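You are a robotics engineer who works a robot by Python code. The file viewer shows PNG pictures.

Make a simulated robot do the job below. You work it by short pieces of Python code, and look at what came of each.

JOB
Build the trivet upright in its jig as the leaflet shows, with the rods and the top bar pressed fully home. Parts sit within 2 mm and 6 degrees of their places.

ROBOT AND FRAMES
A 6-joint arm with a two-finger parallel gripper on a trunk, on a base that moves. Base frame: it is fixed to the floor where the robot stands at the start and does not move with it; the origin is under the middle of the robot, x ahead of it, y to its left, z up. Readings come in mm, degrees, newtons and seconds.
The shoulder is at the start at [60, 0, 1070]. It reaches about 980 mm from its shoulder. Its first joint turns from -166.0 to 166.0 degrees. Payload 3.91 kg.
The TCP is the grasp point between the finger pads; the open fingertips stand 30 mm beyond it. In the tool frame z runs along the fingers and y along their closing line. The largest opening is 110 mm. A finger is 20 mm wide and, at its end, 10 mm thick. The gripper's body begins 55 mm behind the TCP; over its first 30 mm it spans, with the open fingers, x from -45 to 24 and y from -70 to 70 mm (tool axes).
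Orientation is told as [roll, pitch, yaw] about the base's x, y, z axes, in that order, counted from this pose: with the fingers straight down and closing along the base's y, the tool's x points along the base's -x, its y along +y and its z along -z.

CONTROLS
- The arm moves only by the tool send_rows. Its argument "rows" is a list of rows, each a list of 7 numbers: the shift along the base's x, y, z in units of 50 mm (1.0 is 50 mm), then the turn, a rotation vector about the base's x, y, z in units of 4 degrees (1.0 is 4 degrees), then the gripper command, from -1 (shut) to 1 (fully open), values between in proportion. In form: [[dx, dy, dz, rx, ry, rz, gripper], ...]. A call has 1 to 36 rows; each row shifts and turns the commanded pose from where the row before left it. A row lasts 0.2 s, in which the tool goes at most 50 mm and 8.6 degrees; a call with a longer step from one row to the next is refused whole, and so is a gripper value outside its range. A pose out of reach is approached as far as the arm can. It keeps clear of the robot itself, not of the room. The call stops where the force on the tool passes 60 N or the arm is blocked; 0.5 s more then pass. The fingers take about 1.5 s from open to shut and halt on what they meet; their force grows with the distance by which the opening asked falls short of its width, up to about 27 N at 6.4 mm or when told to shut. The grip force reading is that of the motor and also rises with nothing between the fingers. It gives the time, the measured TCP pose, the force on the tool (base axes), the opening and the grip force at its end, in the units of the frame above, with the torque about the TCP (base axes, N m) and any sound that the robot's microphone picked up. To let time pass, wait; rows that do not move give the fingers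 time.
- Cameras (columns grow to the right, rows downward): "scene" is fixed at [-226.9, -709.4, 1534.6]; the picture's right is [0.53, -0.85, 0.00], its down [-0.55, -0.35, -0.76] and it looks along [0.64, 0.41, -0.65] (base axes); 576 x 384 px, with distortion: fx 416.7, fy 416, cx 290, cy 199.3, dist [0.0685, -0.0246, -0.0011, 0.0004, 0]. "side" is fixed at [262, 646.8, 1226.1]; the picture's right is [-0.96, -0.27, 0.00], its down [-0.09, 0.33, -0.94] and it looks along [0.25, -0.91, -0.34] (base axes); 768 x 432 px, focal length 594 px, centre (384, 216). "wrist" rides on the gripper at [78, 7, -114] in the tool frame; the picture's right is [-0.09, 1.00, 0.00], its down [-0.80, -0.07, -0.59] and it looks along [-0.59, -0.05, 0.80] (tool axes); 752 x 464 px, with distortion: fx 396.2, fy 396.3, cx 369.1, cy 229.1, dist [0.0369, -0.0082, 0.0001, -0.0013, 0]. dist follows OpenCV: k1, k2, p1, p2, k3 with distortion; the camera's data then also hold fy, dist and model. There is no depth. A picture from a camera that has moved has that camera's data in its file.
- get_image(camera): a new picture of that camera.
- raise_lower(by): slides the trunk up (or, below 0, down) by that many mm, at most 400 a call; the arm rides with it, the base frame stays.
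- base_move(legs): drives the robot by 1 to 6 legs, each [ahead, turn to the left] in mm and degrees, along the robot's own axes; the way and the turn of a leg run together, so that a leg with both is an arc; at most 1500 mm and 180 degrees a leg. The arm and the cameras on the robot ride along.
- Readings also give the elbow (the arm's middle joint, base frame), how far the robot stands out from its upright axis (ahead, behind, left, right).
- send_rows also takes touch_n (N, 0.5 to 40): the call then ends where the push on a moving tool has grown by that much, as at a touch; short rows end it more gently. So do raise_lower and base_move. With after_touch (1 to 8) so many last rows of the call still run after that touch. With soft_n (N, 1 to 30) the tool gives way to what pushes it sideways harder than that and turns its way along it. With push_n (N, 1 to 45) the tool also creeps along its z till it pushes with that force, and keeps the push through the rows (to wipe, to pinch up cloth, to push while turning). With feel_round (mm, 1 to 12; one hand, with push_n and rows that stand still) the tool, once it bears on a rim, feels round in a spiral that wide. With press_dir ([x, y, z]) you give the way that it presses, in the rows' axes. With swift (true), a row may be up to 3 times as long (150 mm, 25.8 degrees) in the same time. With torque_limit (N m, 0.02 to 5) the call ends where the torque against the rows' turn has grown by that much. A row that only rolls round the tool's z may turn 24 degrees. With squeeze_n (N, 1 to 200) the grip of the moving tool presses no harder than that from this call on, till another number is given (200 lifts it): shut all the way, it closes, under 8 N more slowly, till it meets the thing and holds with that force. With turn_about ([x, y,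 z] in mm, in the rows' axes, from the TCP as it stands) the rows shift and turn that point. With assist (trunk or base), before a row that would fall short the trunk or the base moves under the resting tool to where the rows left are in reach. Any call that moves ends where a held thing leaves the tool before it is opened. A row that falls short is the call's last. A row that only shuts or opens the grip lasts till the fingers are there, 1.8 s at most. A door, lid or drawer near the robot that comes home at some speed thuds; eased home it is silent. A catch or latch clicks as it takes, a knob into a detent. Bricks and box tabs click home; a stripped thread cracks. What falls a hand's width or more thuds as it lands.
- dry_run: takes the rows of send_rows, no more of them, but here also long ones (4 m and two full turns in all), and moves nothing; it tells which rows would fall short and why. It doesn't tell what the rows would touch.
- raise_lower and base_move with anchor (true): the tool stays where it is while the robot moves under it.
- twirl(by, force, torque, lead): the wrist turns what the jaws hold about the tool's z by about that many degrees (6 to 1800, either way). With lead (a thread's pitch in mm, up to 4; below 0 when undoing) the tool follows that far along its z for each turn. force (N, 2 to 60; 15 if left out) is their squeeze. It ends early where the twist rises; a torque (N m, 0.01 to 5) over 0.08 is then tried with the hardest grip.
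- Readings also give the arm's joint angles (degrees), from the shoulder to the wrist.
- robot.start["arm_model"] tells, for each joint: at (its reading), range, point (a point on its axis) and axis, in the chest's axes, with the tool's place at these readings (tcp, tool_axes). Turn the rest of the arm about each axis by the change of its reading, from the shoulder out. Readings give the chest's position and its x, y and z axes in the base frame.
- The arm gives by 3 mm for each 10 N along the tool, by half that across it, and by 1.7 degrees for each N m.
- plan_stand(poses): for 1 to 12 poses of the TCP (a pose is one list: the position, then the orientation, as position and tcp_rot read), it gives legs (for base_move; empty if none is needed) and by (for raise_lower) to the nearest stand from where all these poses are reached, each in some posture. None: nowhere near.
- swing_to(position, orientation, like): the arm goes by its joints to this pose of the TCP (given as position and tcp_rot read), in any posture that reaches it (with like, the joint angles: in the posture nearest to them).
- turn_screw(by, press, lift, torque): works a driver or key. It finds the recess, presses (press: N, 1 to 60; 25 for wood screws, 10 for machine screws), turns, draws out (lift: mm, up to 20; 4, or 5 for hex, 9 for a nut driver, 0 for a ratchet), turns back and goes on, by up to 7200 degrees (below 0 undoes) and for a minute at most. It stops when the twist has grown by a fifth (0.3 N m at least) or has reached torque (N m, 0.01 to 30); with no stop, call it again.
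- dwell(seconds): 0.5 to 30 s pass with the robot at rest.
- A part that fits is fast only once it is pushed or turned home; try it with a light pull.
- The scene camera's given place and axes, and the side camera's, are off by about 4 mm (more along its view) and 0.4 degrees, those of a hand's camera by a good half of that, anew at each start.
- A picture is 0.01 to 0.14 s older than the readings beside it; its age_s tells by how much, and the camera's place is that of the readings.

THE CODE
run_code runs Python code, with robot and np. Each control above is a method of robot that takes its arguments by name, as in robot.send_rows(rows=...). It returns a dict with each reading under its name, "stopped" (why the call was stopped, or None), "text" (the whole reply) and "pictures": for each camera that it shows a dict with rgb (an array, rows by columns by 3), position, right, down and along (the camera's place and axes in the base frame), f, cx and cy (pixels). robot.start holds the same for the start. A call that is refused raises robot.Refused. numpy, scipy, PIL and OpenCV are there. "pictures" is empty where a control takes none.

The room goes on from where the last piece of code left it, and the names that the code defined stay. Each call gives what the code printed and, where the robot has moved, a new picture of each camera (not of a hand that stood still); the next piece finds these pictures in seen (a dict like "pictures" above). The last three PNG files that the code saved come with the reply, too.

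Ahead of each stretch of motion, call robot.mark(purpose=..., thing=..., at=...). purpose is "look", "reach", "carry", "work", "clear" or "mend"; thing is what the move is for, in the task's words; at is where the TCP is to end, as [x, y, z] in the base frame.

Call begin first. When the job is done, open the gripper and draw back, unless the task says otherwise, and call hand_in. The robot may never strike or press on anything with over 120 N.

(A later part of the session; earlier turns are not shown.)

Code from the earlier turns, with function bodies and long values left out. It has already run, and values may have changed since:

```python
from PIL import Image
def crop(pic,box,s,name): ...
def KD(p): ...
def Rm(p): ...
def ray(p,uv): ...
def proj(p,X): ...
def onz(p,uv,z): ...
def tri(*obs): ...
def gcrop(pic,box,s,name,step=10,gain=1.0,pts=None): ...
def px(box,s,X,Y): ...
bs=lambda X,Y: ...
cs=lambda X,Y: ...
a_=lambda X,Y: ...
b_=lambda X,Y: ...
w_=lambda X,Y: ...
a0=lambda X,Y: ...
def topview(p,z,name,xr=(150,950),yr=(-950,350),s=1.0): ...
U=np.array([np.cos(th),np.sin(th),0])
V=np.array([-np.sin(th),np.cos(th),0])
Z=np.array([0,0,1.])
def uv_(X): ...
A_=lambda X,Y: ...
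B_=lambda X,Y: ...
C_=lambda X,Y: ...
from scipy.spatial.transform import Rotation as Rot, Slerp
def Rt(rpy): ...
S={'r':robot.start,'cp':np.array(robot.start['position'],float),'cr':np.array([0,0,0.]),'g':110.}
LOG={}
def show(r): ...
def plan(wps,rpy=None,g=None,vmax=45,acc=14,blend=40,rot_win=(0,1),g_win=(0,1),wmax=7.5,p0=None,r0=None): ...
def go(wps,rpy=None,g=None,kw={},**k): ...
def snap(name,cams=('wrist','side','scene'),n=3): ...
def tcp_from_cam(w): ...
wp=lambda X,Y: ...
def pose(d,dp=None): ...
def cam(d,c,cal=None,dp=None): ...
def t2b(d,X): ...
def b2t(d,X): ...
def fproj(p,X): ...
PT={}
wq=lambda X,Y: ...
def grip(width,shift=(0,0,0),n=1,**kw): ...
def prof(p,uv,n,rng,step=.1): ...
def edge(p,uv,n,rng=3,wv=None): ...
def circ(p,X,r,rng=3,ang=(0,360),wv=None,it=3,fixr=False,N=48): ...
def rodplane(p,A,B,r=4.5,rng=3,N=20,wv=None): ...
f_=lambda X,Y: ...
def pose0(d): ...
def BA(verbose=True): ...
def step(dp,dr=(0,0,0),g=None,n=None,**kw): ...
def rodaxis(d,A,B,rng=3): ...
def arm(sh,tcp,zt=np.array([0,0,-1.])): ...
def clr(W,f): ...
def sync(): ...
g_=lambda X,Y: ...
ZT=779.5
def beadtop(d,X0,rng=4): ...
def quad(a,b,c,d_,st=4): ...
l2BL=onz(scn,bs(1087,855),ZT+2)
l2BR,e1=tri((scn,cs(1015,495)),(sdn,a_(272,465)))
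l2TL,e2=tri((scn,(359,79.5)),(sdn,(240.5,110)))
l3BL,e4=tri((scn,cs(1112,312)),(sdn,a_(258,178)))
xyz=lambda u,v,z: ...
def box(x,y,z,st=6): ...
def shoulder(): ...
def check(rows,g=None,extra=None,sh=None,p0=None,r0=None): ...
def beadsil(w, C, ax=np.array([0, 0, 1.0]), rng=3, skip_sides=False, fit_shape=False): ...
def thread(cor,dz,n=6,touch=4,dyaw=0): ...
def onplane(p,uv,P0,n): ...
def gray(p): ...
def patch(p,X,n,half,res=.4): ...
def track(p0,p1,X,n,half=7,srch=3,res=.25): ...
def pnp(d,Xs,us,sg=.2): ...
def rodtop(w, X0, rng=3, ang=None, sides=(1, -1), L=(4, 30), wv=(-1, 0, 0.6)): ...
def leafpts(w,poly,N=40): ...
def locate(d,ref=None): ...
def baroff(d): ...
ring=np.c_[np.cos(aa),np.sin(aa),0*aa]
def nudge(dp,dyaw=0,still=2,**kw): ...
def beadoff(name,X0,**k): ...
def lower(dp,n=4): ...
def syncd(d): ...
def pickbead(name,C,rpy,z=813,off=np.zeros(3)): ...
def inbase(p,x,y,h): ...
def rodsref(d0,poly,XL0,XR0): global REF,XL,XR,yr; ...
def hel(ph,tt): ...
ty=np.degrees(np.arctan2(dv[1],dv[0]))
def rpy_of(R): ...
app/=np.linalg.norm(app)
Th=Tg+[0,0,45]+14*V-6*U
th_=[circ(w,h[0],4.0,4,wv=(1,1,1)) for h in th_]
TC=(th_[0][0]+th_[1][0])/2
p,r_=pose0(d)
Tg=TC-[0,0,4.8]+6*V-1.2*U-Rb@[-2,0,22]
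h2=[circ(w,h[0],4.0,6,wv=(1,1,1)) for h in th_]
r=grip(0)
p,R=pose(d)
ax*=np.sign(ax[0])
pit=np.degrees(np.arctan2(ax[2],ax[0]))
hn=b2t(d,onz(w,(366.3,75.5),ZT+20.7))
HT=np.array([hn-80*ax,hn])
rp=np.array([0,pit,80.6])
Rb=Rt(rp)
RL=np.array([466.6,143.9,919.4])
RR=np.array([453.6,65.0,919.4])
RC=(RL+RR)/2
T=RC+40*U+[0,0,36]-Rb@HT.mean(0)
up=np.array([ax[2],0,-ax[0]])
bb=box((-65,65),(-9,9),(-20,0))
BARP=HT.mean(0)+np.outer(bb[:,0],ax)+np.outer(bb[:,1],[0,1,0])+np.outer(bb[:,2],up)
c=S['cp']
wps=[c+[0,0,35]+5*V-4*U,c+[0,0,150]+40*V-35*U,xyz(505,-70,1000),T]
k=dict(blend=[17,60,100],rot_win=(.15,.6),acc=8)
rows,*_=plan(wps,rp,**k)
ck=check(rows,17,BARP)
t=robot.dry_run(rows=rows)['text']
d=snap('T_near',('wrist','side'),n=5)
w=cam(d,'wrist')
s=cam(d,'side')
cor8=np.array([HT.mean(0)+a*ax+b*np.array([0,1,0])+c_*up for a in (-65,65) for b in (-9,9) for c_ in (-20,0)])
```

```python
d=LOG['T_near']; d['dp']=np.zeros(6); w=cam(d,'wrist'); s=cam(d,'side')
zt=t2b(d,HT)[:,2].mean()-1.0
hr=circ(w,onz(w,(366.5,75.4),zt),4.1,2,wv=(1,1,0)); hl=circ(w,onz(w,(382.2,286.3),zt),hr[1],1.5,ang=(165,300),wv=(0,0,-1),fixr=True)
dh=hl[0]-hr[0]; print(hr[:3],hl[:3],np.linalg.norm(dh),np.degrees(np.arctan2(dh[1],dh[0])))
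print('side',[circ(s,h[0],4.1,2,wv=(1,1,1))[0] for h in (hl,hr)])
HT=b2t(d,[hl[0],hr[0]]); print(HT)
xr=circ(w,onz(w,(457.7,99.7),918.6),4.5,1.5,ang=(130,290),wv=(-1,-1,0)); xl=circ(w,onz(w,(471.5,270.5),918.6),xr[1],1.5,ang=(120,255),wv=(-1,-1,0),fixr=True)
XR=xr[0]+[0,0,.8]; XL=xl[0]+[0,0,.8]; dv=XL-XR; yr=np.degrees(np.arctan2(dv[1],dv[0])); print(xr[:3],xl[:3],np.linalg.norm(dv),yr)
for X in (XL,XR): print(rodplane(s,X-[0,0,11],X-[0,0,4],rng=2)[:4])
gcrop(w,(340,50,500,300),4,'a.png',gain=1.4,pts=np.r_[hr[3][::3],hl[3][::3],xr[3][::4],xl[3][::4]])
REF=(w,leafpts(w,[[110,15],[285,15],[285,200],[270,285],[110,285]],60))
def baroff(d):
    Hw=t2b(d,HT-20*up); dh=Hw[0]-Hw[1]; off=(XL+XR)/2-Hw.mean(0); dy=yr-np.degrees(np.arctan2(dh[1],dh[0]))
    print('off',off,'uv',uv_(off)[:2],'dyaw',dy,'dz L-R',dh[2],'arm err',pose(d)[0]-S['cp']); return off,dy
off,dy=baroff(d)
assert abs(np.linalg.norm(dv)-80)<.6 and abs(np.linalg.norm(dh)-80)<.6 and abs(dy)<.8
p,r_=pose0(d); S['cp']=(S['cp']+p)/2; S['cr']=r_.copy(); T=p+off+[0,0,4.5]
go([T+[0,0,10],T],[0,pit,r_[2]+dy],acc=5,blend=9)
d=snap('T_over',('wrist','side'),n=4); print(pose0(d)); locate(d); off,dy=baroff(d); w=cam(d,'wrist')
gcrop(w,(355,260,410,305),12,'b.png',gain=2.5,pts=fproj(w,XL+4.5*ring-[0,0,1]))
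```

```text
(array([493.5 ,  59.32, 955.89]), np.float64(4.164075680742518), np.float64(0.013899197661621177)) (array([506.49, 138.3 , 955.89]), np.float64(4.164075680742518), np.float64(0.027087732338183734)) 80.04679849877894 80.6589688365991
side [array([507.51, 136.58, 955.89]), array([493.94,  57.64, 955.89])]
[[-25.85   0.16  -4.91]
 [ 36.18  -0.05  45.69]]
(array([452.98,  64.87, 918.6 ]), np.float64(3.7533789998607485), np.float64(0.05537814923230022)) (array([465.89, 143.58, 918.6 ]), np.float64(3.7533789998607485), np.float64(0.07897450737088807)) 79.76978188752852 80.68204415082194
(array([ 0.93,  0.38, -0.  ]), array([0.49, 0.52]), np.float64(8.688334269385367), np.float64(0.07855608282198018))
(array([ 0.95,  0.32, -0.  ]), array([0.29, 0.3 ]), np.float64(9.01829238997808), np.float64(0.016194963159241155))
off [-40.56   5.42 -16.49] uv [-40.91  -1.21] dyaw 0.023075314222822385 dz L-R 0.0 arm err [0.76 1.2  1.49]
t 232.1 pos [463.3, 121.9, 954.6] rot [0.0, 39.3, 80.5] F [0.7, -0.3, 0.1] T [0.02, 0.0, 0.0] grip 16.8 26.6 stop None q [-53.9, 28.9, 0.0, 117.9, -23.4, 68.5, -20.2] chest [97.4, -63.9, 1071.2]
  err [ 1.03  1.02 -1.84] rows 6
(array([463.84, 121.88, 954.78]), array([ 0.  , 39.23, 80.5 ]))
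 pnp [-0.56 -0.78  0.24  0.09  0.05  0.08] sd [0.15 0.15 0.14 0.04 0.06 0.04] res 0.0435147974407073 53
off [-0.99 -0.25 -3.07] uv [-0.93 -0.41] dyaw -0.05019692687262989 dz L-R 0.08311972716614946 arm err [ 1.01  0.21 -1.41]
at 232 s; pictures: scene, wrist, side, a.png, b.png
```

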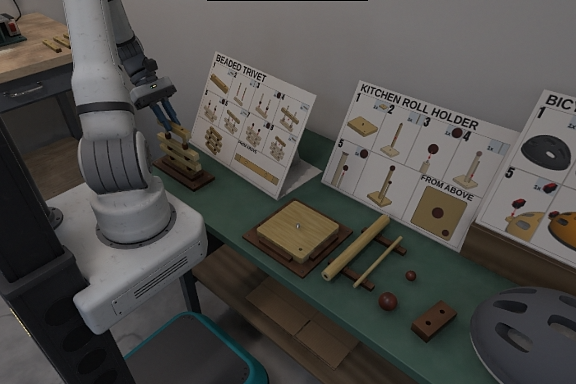

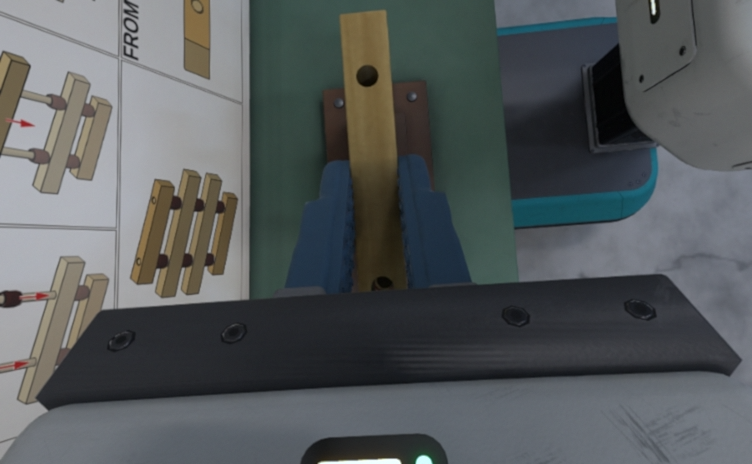

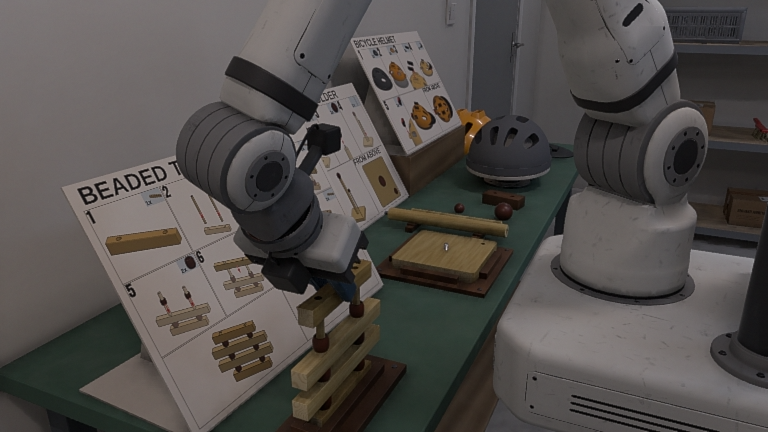

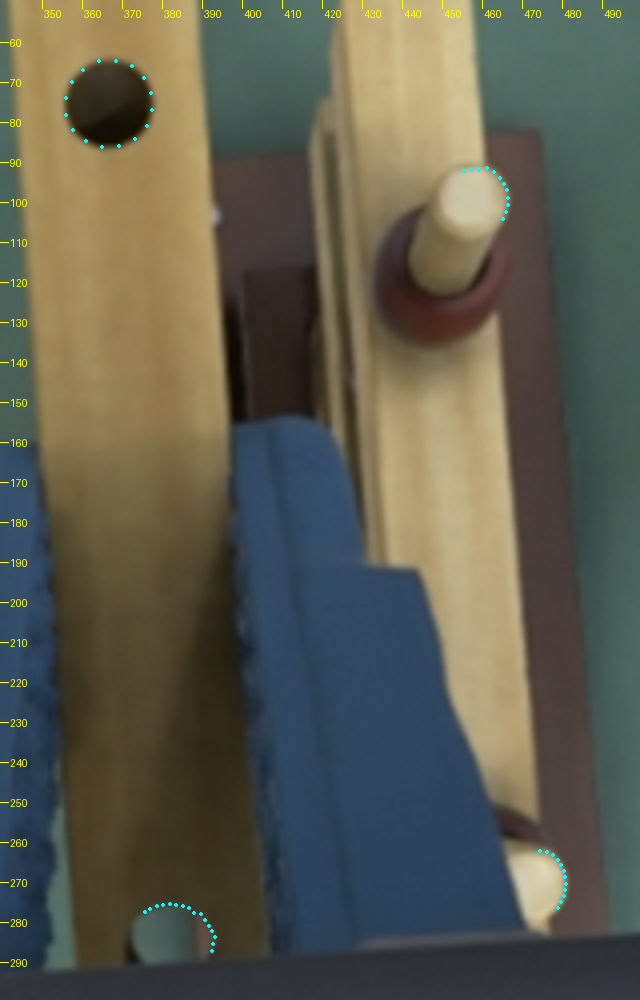

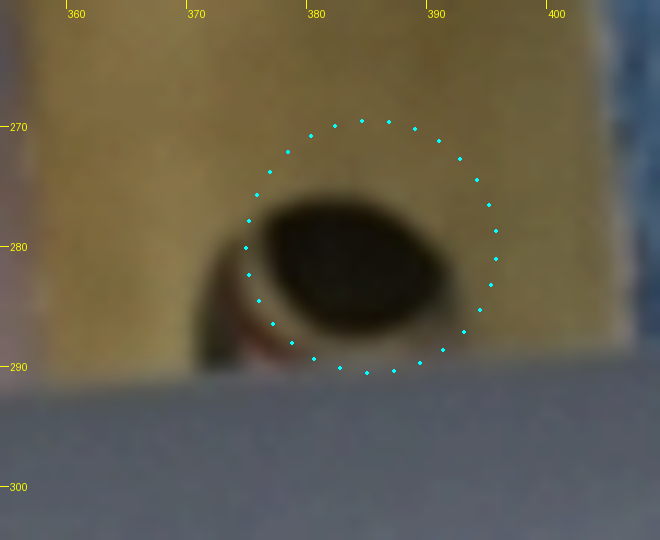

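```python
sh_=0.3*U-0.3*V; XL=XL+sh_; XR=XR+sh_
r=thread([-.55,-.45],8,n=5,touch=5)
d=snap('T_on',('wrist','side'),n=4); print(pose0(d)); locate(d); off,dy=baroff(d); w=cam(d,'wrist'); s=cam(d,'side')
gcrop(w,(355,260,410,305),12,'b.png',gain=3,pts=fproj(w,XL+4.5*ring-[0,0,1]))
gcrop(s,(285,250,395,370),8,'a.png',gain=2.2,pts=fproj(s,t2b(d,HT)))
```

```text
t 233.9 pos [461.6, 119.8, 949.2] rot [0.0, 39.4, 80.5] F [-0.4, 0.6, 0.9] T [-0.03, 0.01, 0.02] grip 16.8 27.4 stop stopped in row 5: the force on the tool changed by as much as was asked; the commanded pose now lies on the row's line, as far along as the tool got q [-54.0, 29.3, 0.0, 118.1, -23.6, 67.9, -19.8] chest [97.3, -63.9, 1071.2]
(array([462.34, 120.14, 949.99]), array([-0.09, 39.28, 80.42]))
 pnp [-0.11  0.42  0.19  0.05  0.06  0.12] sd [0.16 0.15 0.15 0.04 0.06 0.04] res 0.03841889072545257 47
off [ 0.27 -0.01  1.75] uv [0.27 0.03] dyaw -0.06555020158809555 dz L-R -0.03757928403047117 arm err [0.51 0.13 0.98]
at 234 s; pictures: scene, wrist, side, b.png, a.png
```

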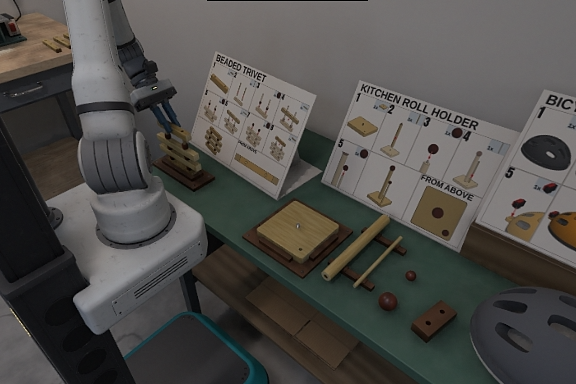

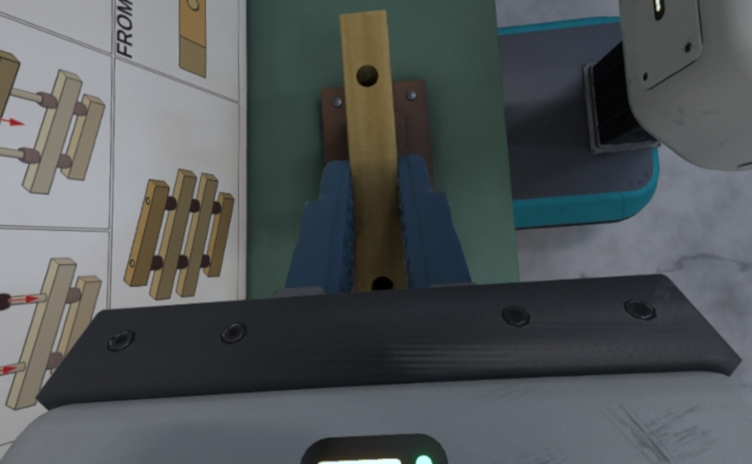

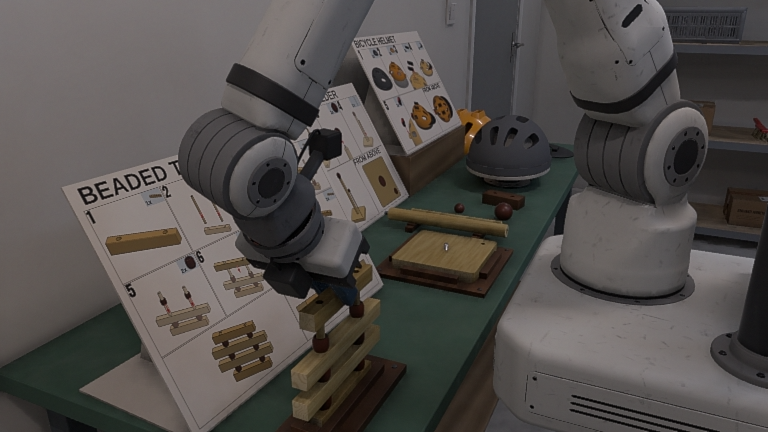

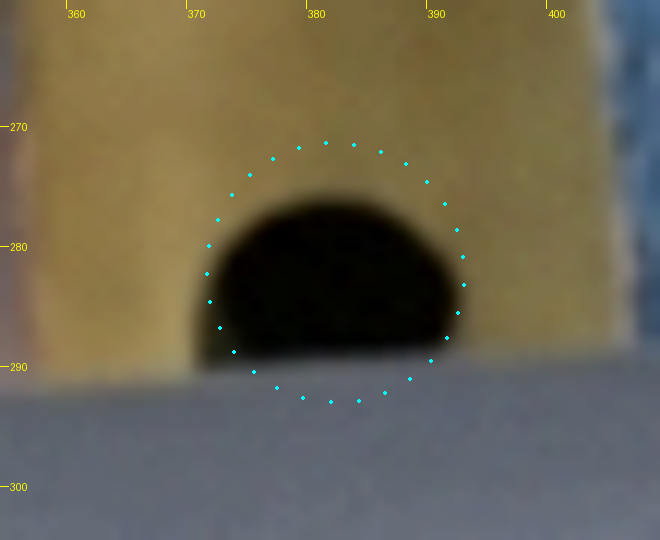

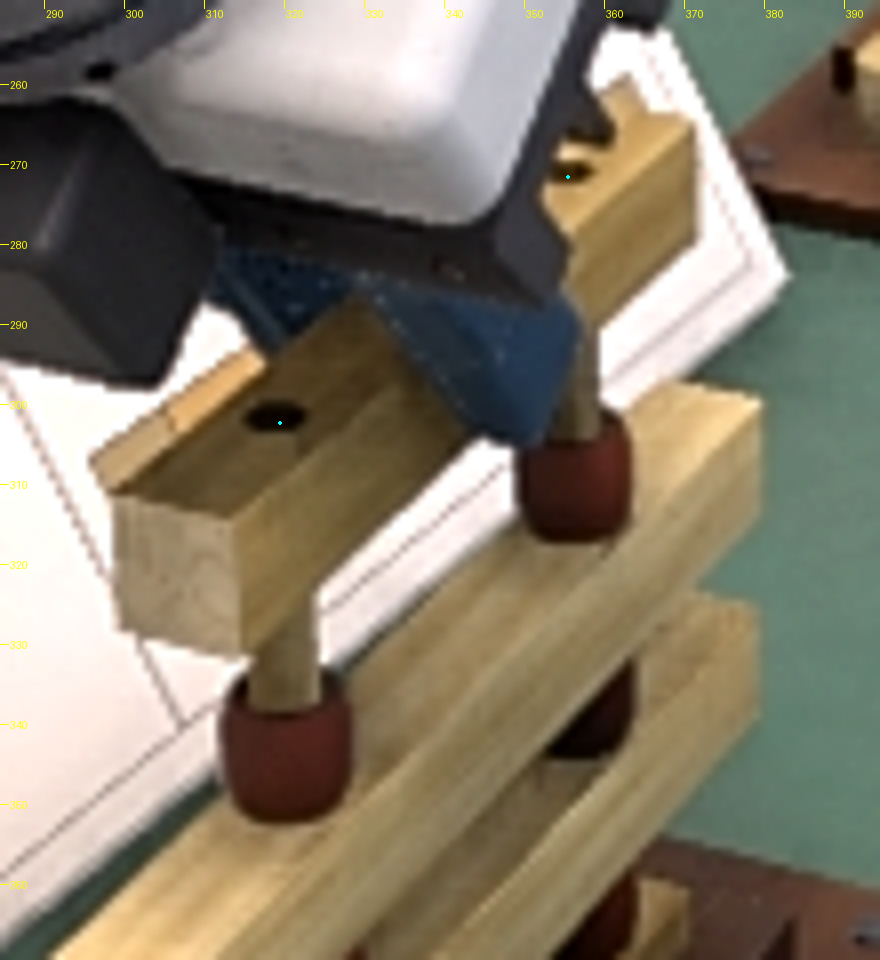

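```python
robot.mark(purpose='work',thing='top bar',at=[462.3,120.2,931])
a=(-.5*V+.1*U-2*Z)/50
rows=[[*a,0,0,0,-1]]*2+[[0,0,-2/50,0,0,0,-1]]*11
r=robot.send_rows(rows=rows,touch_n=20); S['r']=r; print(r['text'])
d=snap('T_press',('wrist','side'),n=4); print(pose0(d)); locate(d); off,dy=baroff(d); w=cam(d,'wrist'); s=cam(d,'side')
gcrop(w,(300,0,460,300),3,'b.png',gain=2,pts=fproj(w,t2b(d,HT)))
gcrop(s,(285,250,395,370),8,'a.png',gain=2.2,pts=fproj(s,t2b(d,HT)))
```

```text
t: 235.4
position: [461.7, 122.6, 950.0]
tcp_rot: [-0.3, 39.7, 80.4]
contact_force: [0.0, 0.2, 1.6]
torque: [-0.05, -0.01, 0.05]
grip_width: 16.8
grip_force: 27.0
joint angles: [-54.2, 29.6, 0.0, 117.9, -23.7, 68.2, -19.5]
elbow: [321.1, 87.8, 1398.5]
joints allow a turn about the tool's z of: [190.0, -150.0]
trunk travel left (down, up): [-496.0, 114.0]
robot x, y, heading: [95.2, -62.3, -9.2]
stands out: [386.0, 260.0, 437.0, 263.0]
chest position: [97.3, -63.8, 1071.0]
chest axes: [[0.9868, -0.1622, 0.0], [0.1622, 0.9868, -0.0001], [0.0, 0.0001, 1.0]]
stopped in row 5: the force on the tool changed by as much as was asked; the commanded pose now lies on the row's line, as far along as the tool got
(array([463.09, 122.23, 950.28]), array([-0.27, 39.6 , 80.34]))
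 pnp [-0.98 -0.56 -0.44  0.04  0.05  0.11] sd [0.15 0.15 0.14 0.04 0.06 0.04] res 0.04334709524609082 50
off [ 0.34 -0.91  1.99] uv [ 0.48 -0.84] dyaw -0.08655429129794356 dz L-R -0.5050208255917141 arm err [0.38 1.23 0.64]
at 235 s; pictures: scene, wrist, side, b.png, a.png
```

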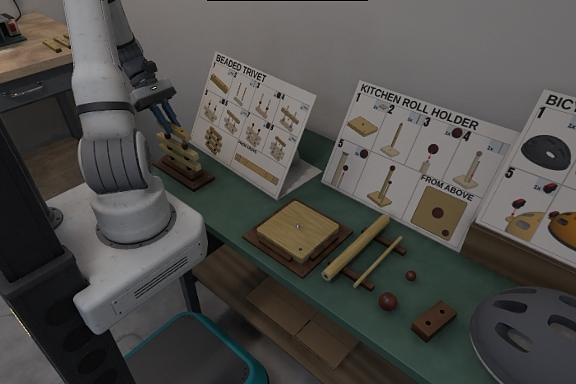

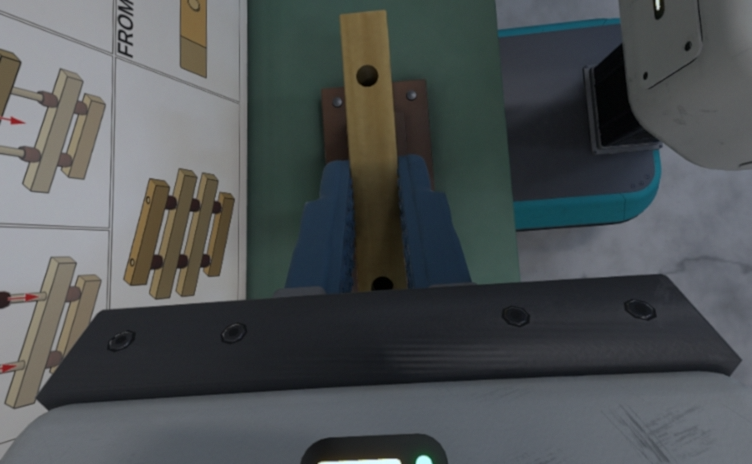

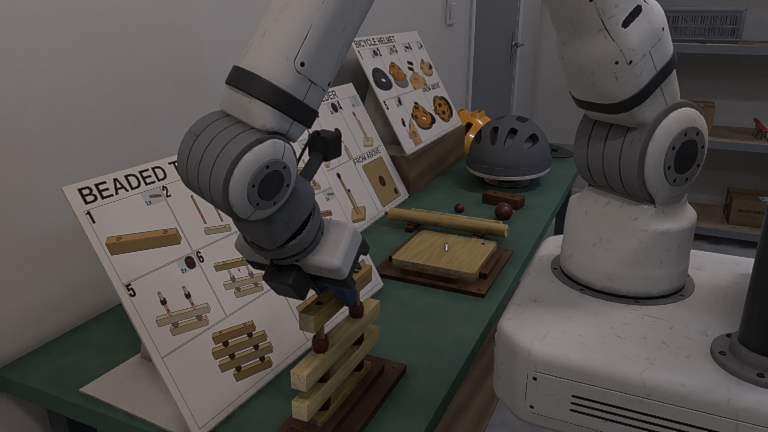

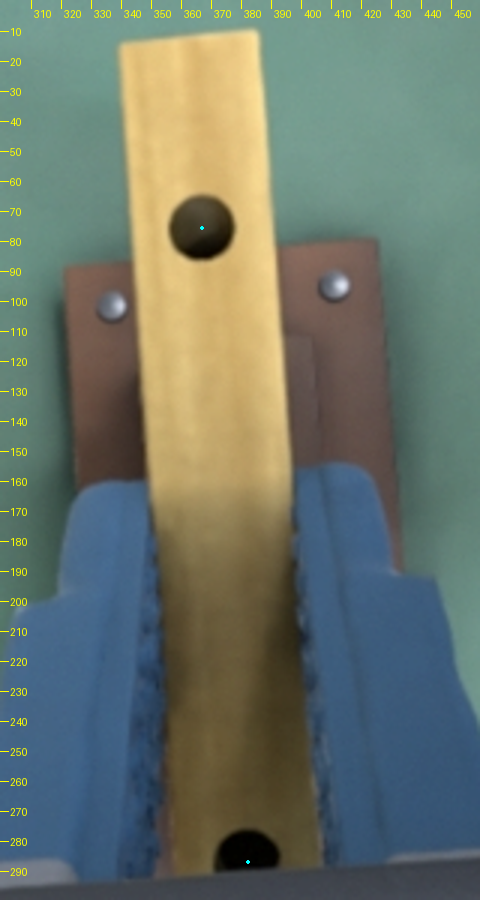

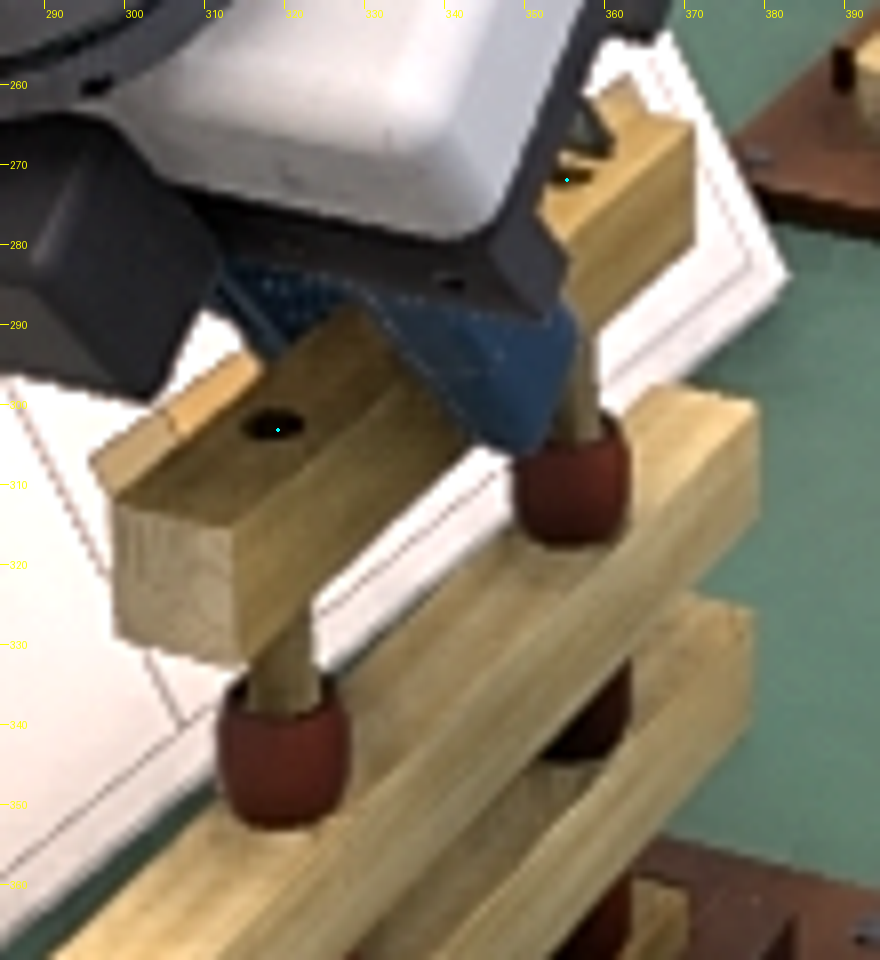

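```python
syncd(d); BC=t2b(d,HT).mean(0)-d['dp'][:3]*.5; print(BC)
r=grip(44)
d=snap('T_rel',('wrist','side'),n=2); s=cam(d,'side')
hL=circ(s,t2b('T_press',HT[0])+[0,0,.7],4.1,2,wv=(1,1,1)); print(hL[:3],circ(cam('T_press','side'),t2b('T_press',HT[0])+[0,0,.7],4.1,2,wv=(1,1,1))[:3])
c=S['cp'].copy(); T=np.r_[BC[:2],973]
r1,p1,q1,_=plan([c+[0,-2,38]],[0,30,80.4],acc=10,rot_win=(.3,1))
r2,p2,q2,_=plan([T+[0,0,12]],[0,0,-9.4],p0=p1,r0=q1,acc=30,wmax=8.2)
r3,p3,q3,_=plan([T],[0,0,-9.4],p0=p2,r0=q2,acc=5)
rows=r1+r2+r3; t=robot.dry_run(rows=rows)['text']; print(len(rows),t,check(rows))
assert 'every' in t and np.linalg.norm(hL[0][:2]-t2b('T_press',HT[0])[:2])<2.5
robot.mark(purpose='reach',thing='top bar',at=list(T))
r=robot.send_rows(rows=rows); S.update(r=r,cp=p3,cr=q3); show(r)
d=snap('T_top',('wrist','side'),n=3); print(pose0(d)); w=cam(d,'wrist'); s=cam(d,'side')
hh=[circ(w,np.r_[(BC+a*V)[:2],938],4.15,5,wv=(1,1,1)) for a in (40,-40)]; print([h[:3] for h in hh],b2t(d,[h[0] for h in hh]))
gcrop(w,(180,60,580,260),3.5,'b.png',gain=1.5,step=20,pts=np.r_[hh[0][3][::4],hh[1][3][::4]])
gcrop(s,(285,250,395,370),7,'a.png',gain=2.2)
```

```text
[459.8  105.21 937.63]
t 236.2 pos [460.4, 119.8, 949.5] rot [0.3, 39.3, 80.6] F [0.0, -0.5, 0.5] T [0.0, -0.04, -0.04] grip 43.8 0.0 stop None q [-53.9, 29.4, 0.0, 118.2, -23.5, 67.8, -20.0] chest [97.3, -63.9, 1071.2]
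(array([466.79, 144.12, 937.86]), np.float64(3.9097002427500627), np.float64(0.0718482067681363)) (array([466.21, 144.72, 937.86]), np.float64(3.9868165395302047), np.float64(0.1005863470879762))
20 every row is in reach {'rods': (25, 19)}
t 240.5 pos [457.5, 101.6, 971.5] rot [0.3, -0.4, -9.0] F [0.1, -0.5, -0.4] T [-0.02, 0.0, 0.0] grip 43.8 0.0 stop None q [-39.7, 9.8, 0.0, 135.3, 0.0, 34.5, 39.4] chest [97.3, -63.9, 1071.2]
(array([457.97, 101.51, 971.36]), array([ 0.23, -0.4 , -9.02]))
[(array([466.3 , 143.98, 938.  ]), np.float64(4.13079232156895), np.float64(0.03522323956239548)), (array([454.32,  65.71, 938.  ]), np.float64(4.951860083015912), np.float64(0.1266728340209382))] [[ -1.33  43.12  33.55]
 [ -1.77 -36.06  33.23]]
at 241 s; pictures: scene, wrist, side, b.png, a.png
```

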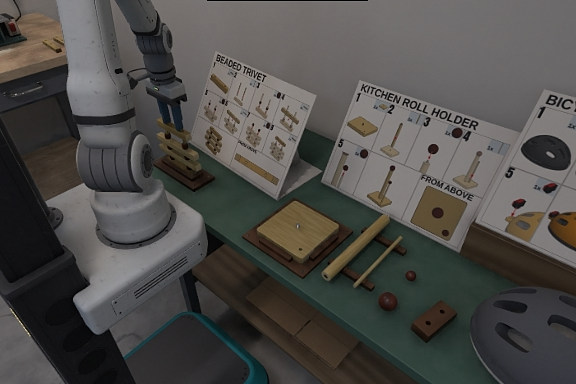

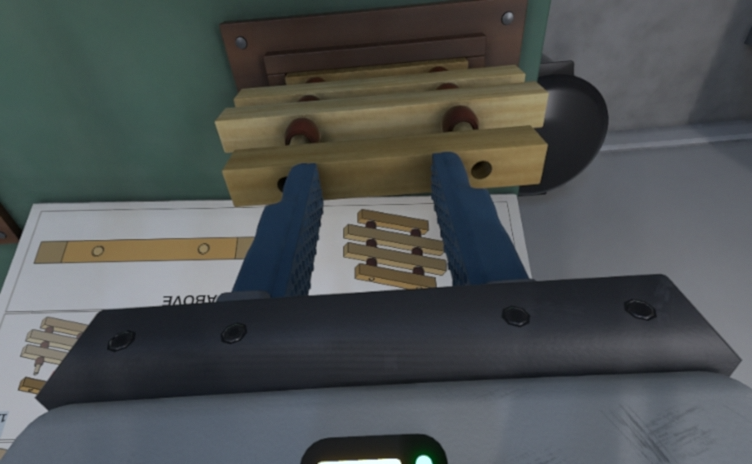

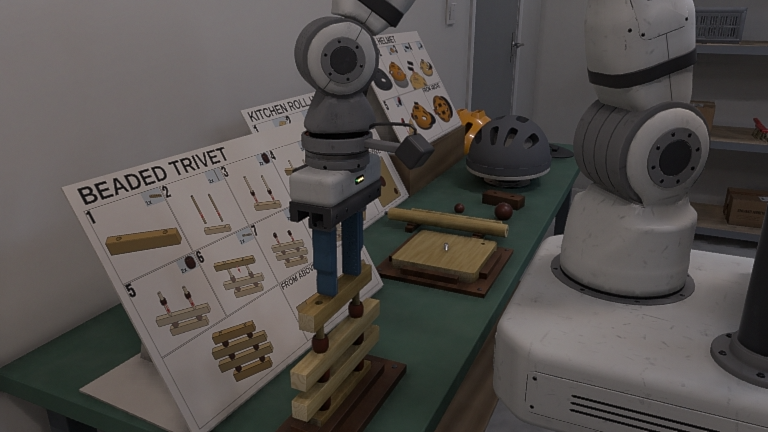

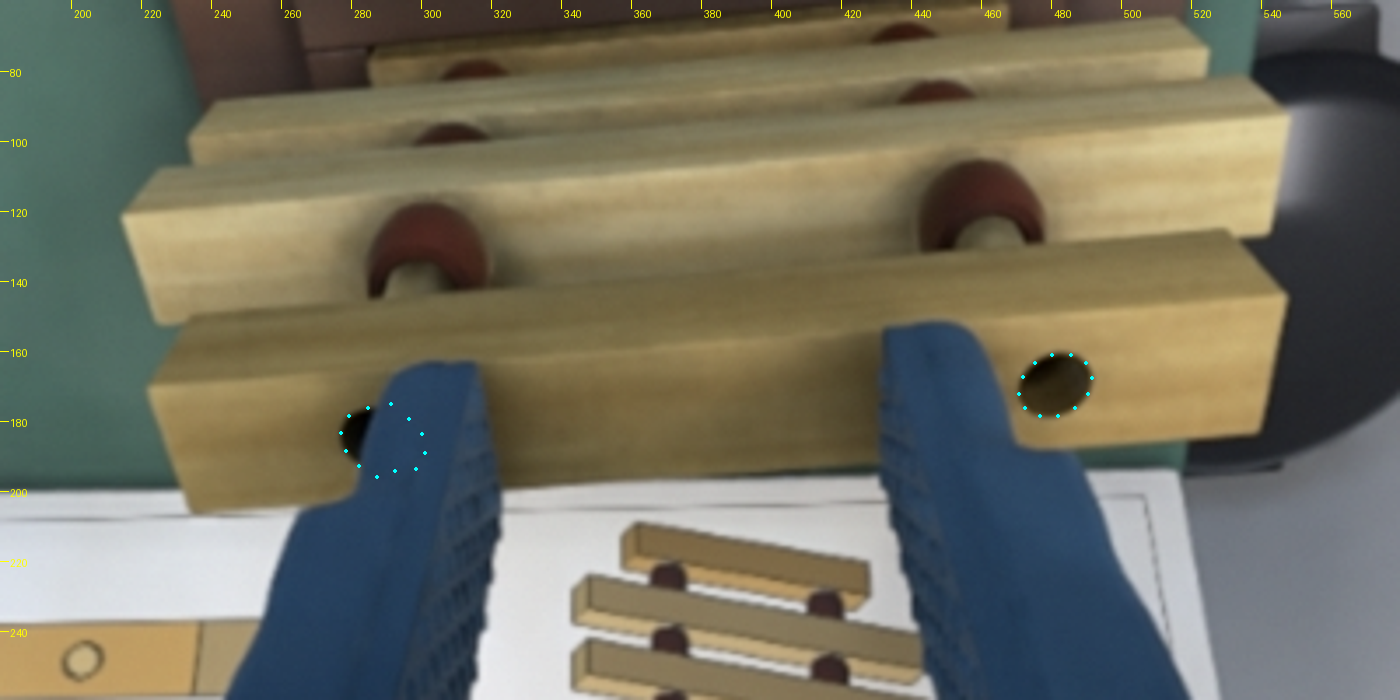

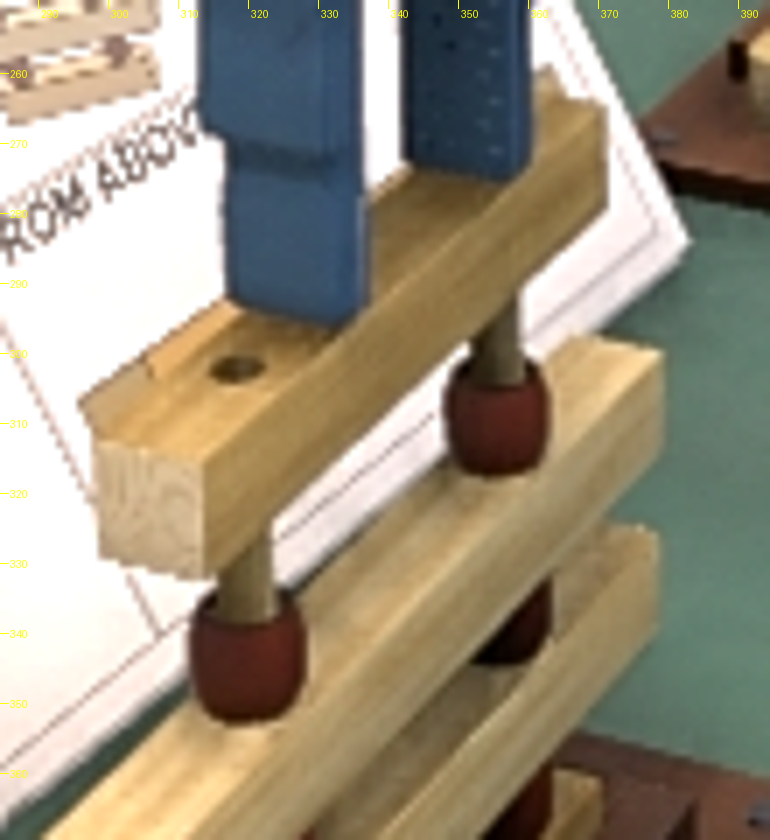

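```python
robot.mark(purpose='work',thing='top bar',at=[459.8,104.6,949.5])
g=44/55-1
r=step(1.0*U+2.4*V-2*Z,[-.1,.65,-.3])
r=robot.send_rows(rows=[[0,0,0,0,0,0,g]]*16,push_n=44); S['r']=r; print(r['text'])
d=snap('T_push',('wrist','side'),n=3); print(pose0(d)); w=cam(d,'wrist'); s=cam(d,'side')
gcrop(w,(180,60,580,260),3.5,'b.png',gain=1.5,step=20)
gcrop(s,(280,265,400,432),6,'a.png',gain=2.2)
```

```text
t 241.1 pos [459.5, 104.2, 968.5] rot [-0.1, 0.0, -9.6] F [-0.7, 0.7, 1.3] T [-0.05, -0.01, 0.03] grip 44.1 0.2 stop None q [-39.9, 10.7, 0.0, 134.6, -0.1, 34.9, 40.2] chest [97.2, -64.0, 1071.3]
t: 244.5
position: [459.4, 104.8, 949.5]
tcp_rot: [0.0, -0.2, -9.5]
contact_force: [-2.0, -2.5, 43.3]
mean force: [-0.83, -1.22, 31.54]
torque: [-0.17, 0.25, -0.01]
grip_width: 44.1
grip_force: 0.3
joint angles: [-39.9, 13.7, 0.0, 135.2, -0.2, 31.1, 40.3]
elbow: [269.0, -6.0, 1447.7]
joints allow a turn about the tool's z of: [130.0, -210.0]
trunk travel left (down, up): [-496.0, 114.0]
robot x, y, heading: [95.2, -62.3, -9.2]
stands out: [390.0, 260.0, 285.0, 263.0]
chest position: [95.4, -65.6, 1070.6]
chest axes: [[0.9868, -0.1622, 0.0018], [0.1622, 0.9868, 0.0013], [-0.002, -0.001, 1.0]]
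(array([460.21, 104.91, 949.51]), array([-0.08, -0.21, -9.52]))
at 245 s; pictures: scene, wrist, side, b.png, a.png
```

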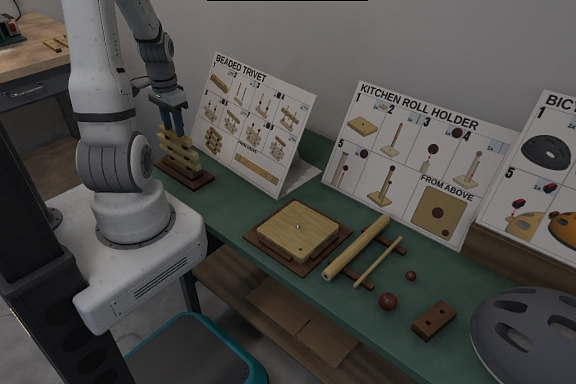

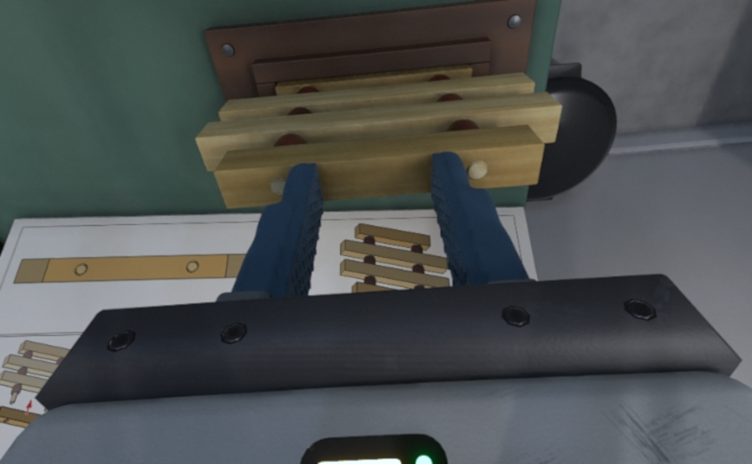

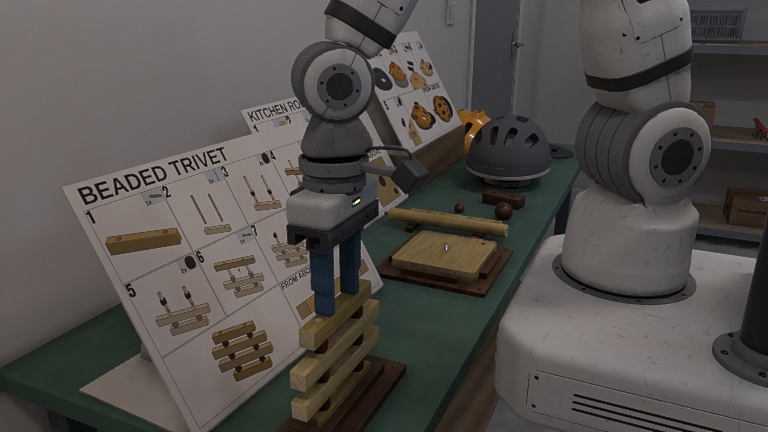

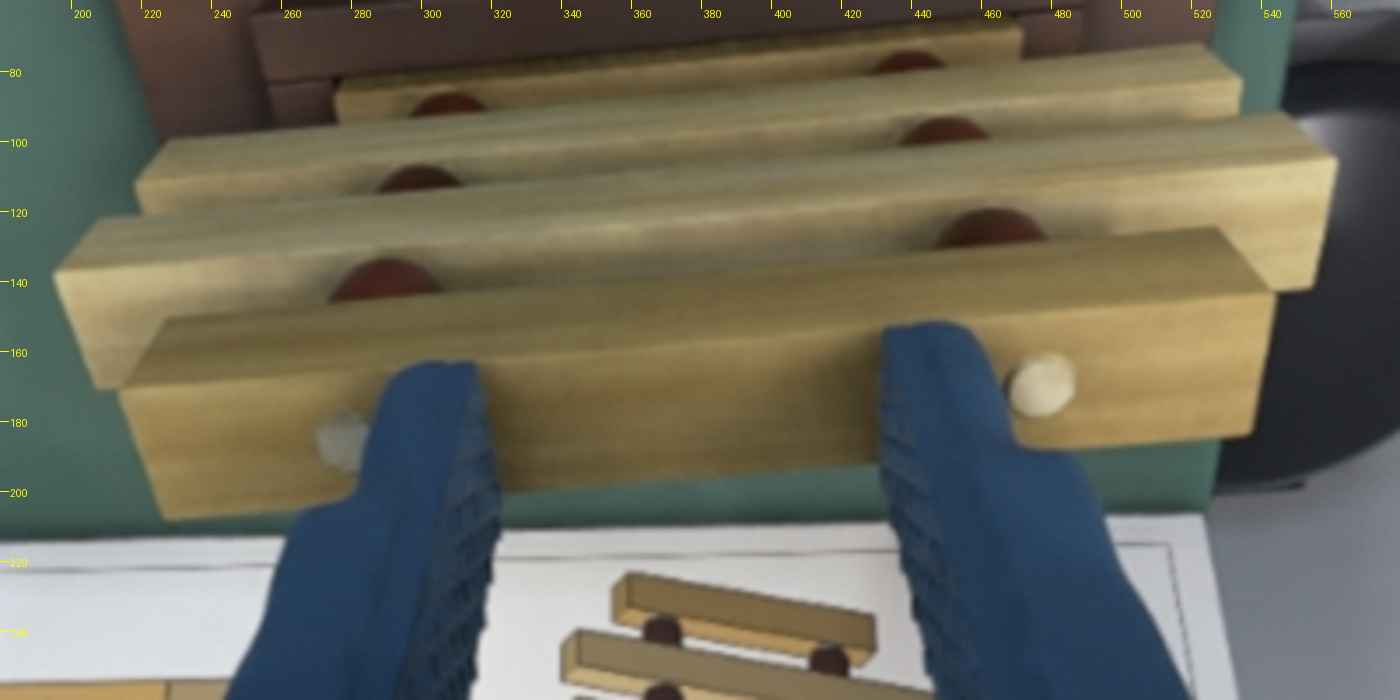

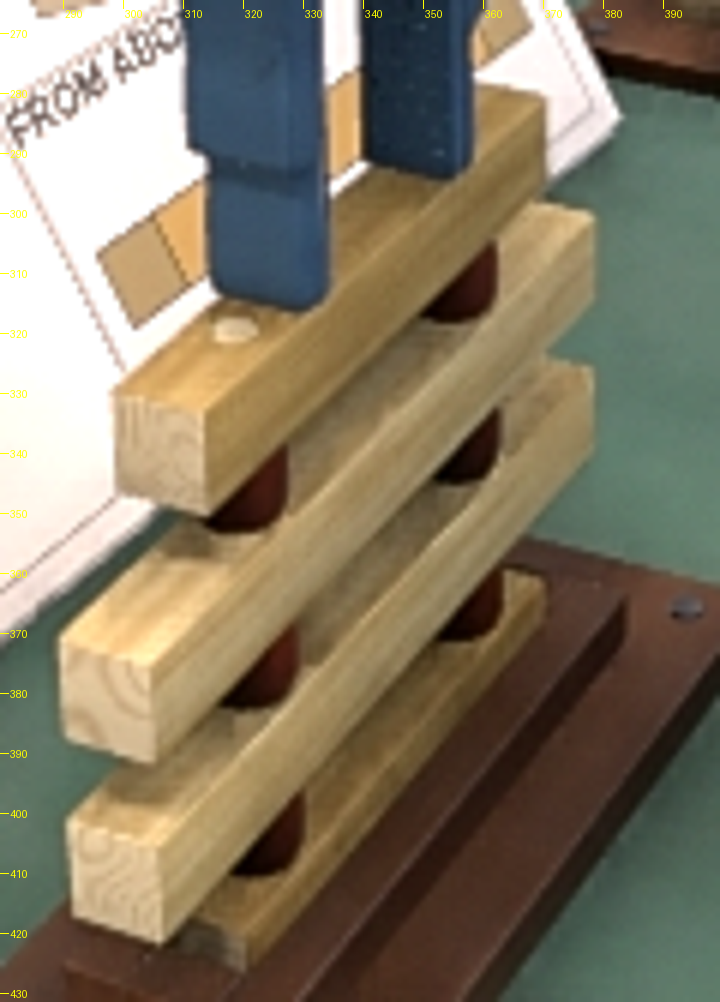

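```python
syncd(d); S['cp'][2]-=15
robot.mark(purpose='clear',thing='top bar',at=[460,105,1070])
go([[460,105,1070]],g=110,acc=8,g_win=(.25,1))
d=snap('final',n=5); print(pose0(d)); w=cam(d,'wrist'); s=cam(d,'side')
ends=[tri((w,fproj(w,circ(w,X,3.8,4,wv=(0,0,-1))[0])),(s,fproj(s,circ(s,X,3.8,2,wv=(0,0,-1))[0])))[0] for X in (np.array([467.3,144.6,919.4]),np.array([454.2,65.7,919.4]))]; print(ends)
cc=(PT['holeL']+PT['holeR'])/2*[1,1,0]
pts=[cc+a*L*V+b*U+z*Z for L,z0 in ((65,791.5),(85,827.5),(85,863.5),(65,899.5)) for a,b in ((1,9),(1,-9),(-1,-9)) for z in (z0,z0+20)]
gcrop(s,(275,265,415,432),7,'a.png',gain=2,pts=fproj(s,pts))
gcrop(w,(220,0,520,150),4.5,'b.png',gain=1.4,step=20)
df=np.abs(d['scene']['rgbf']-LOG['start']['scene']['rgbf']).max(2); d2=np.abs(d['side']['rgbf']-LOG['start']['side']['rgbf']).max(2)
Image.fromarray(np.clip(np.concatenate([np.pad(df,((0,48),(0,0))),d2],1)*5,0,255).astype(np.uint8)).save('c.png')
```

```text
t 246.7 pos [459.0, 104.9, 1068.8] rot [-0.4, 0.3, -9.5] F [-0.3, -0.1, 1.2] T [0.01, 0.0, 0.0] grip 110.1 0.1 stop None q [-40.1, 0.2, 0.0, 127.7, -0.1, 52.6, 40.4] chest [97.6, -65.2, 1070.0]
  err [-1.  -0.1 -1.2] rows 9
(array([ 459.83,  105.51, 1068.12]), array([-0.41,  0.27, -9.49]))
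[array([466.81, 144.78, 918.98]), array([453.96,  65.76, 919.27])]
at 247 s; pictures: scene, wrist, side, a.png, b.png, c.png
```

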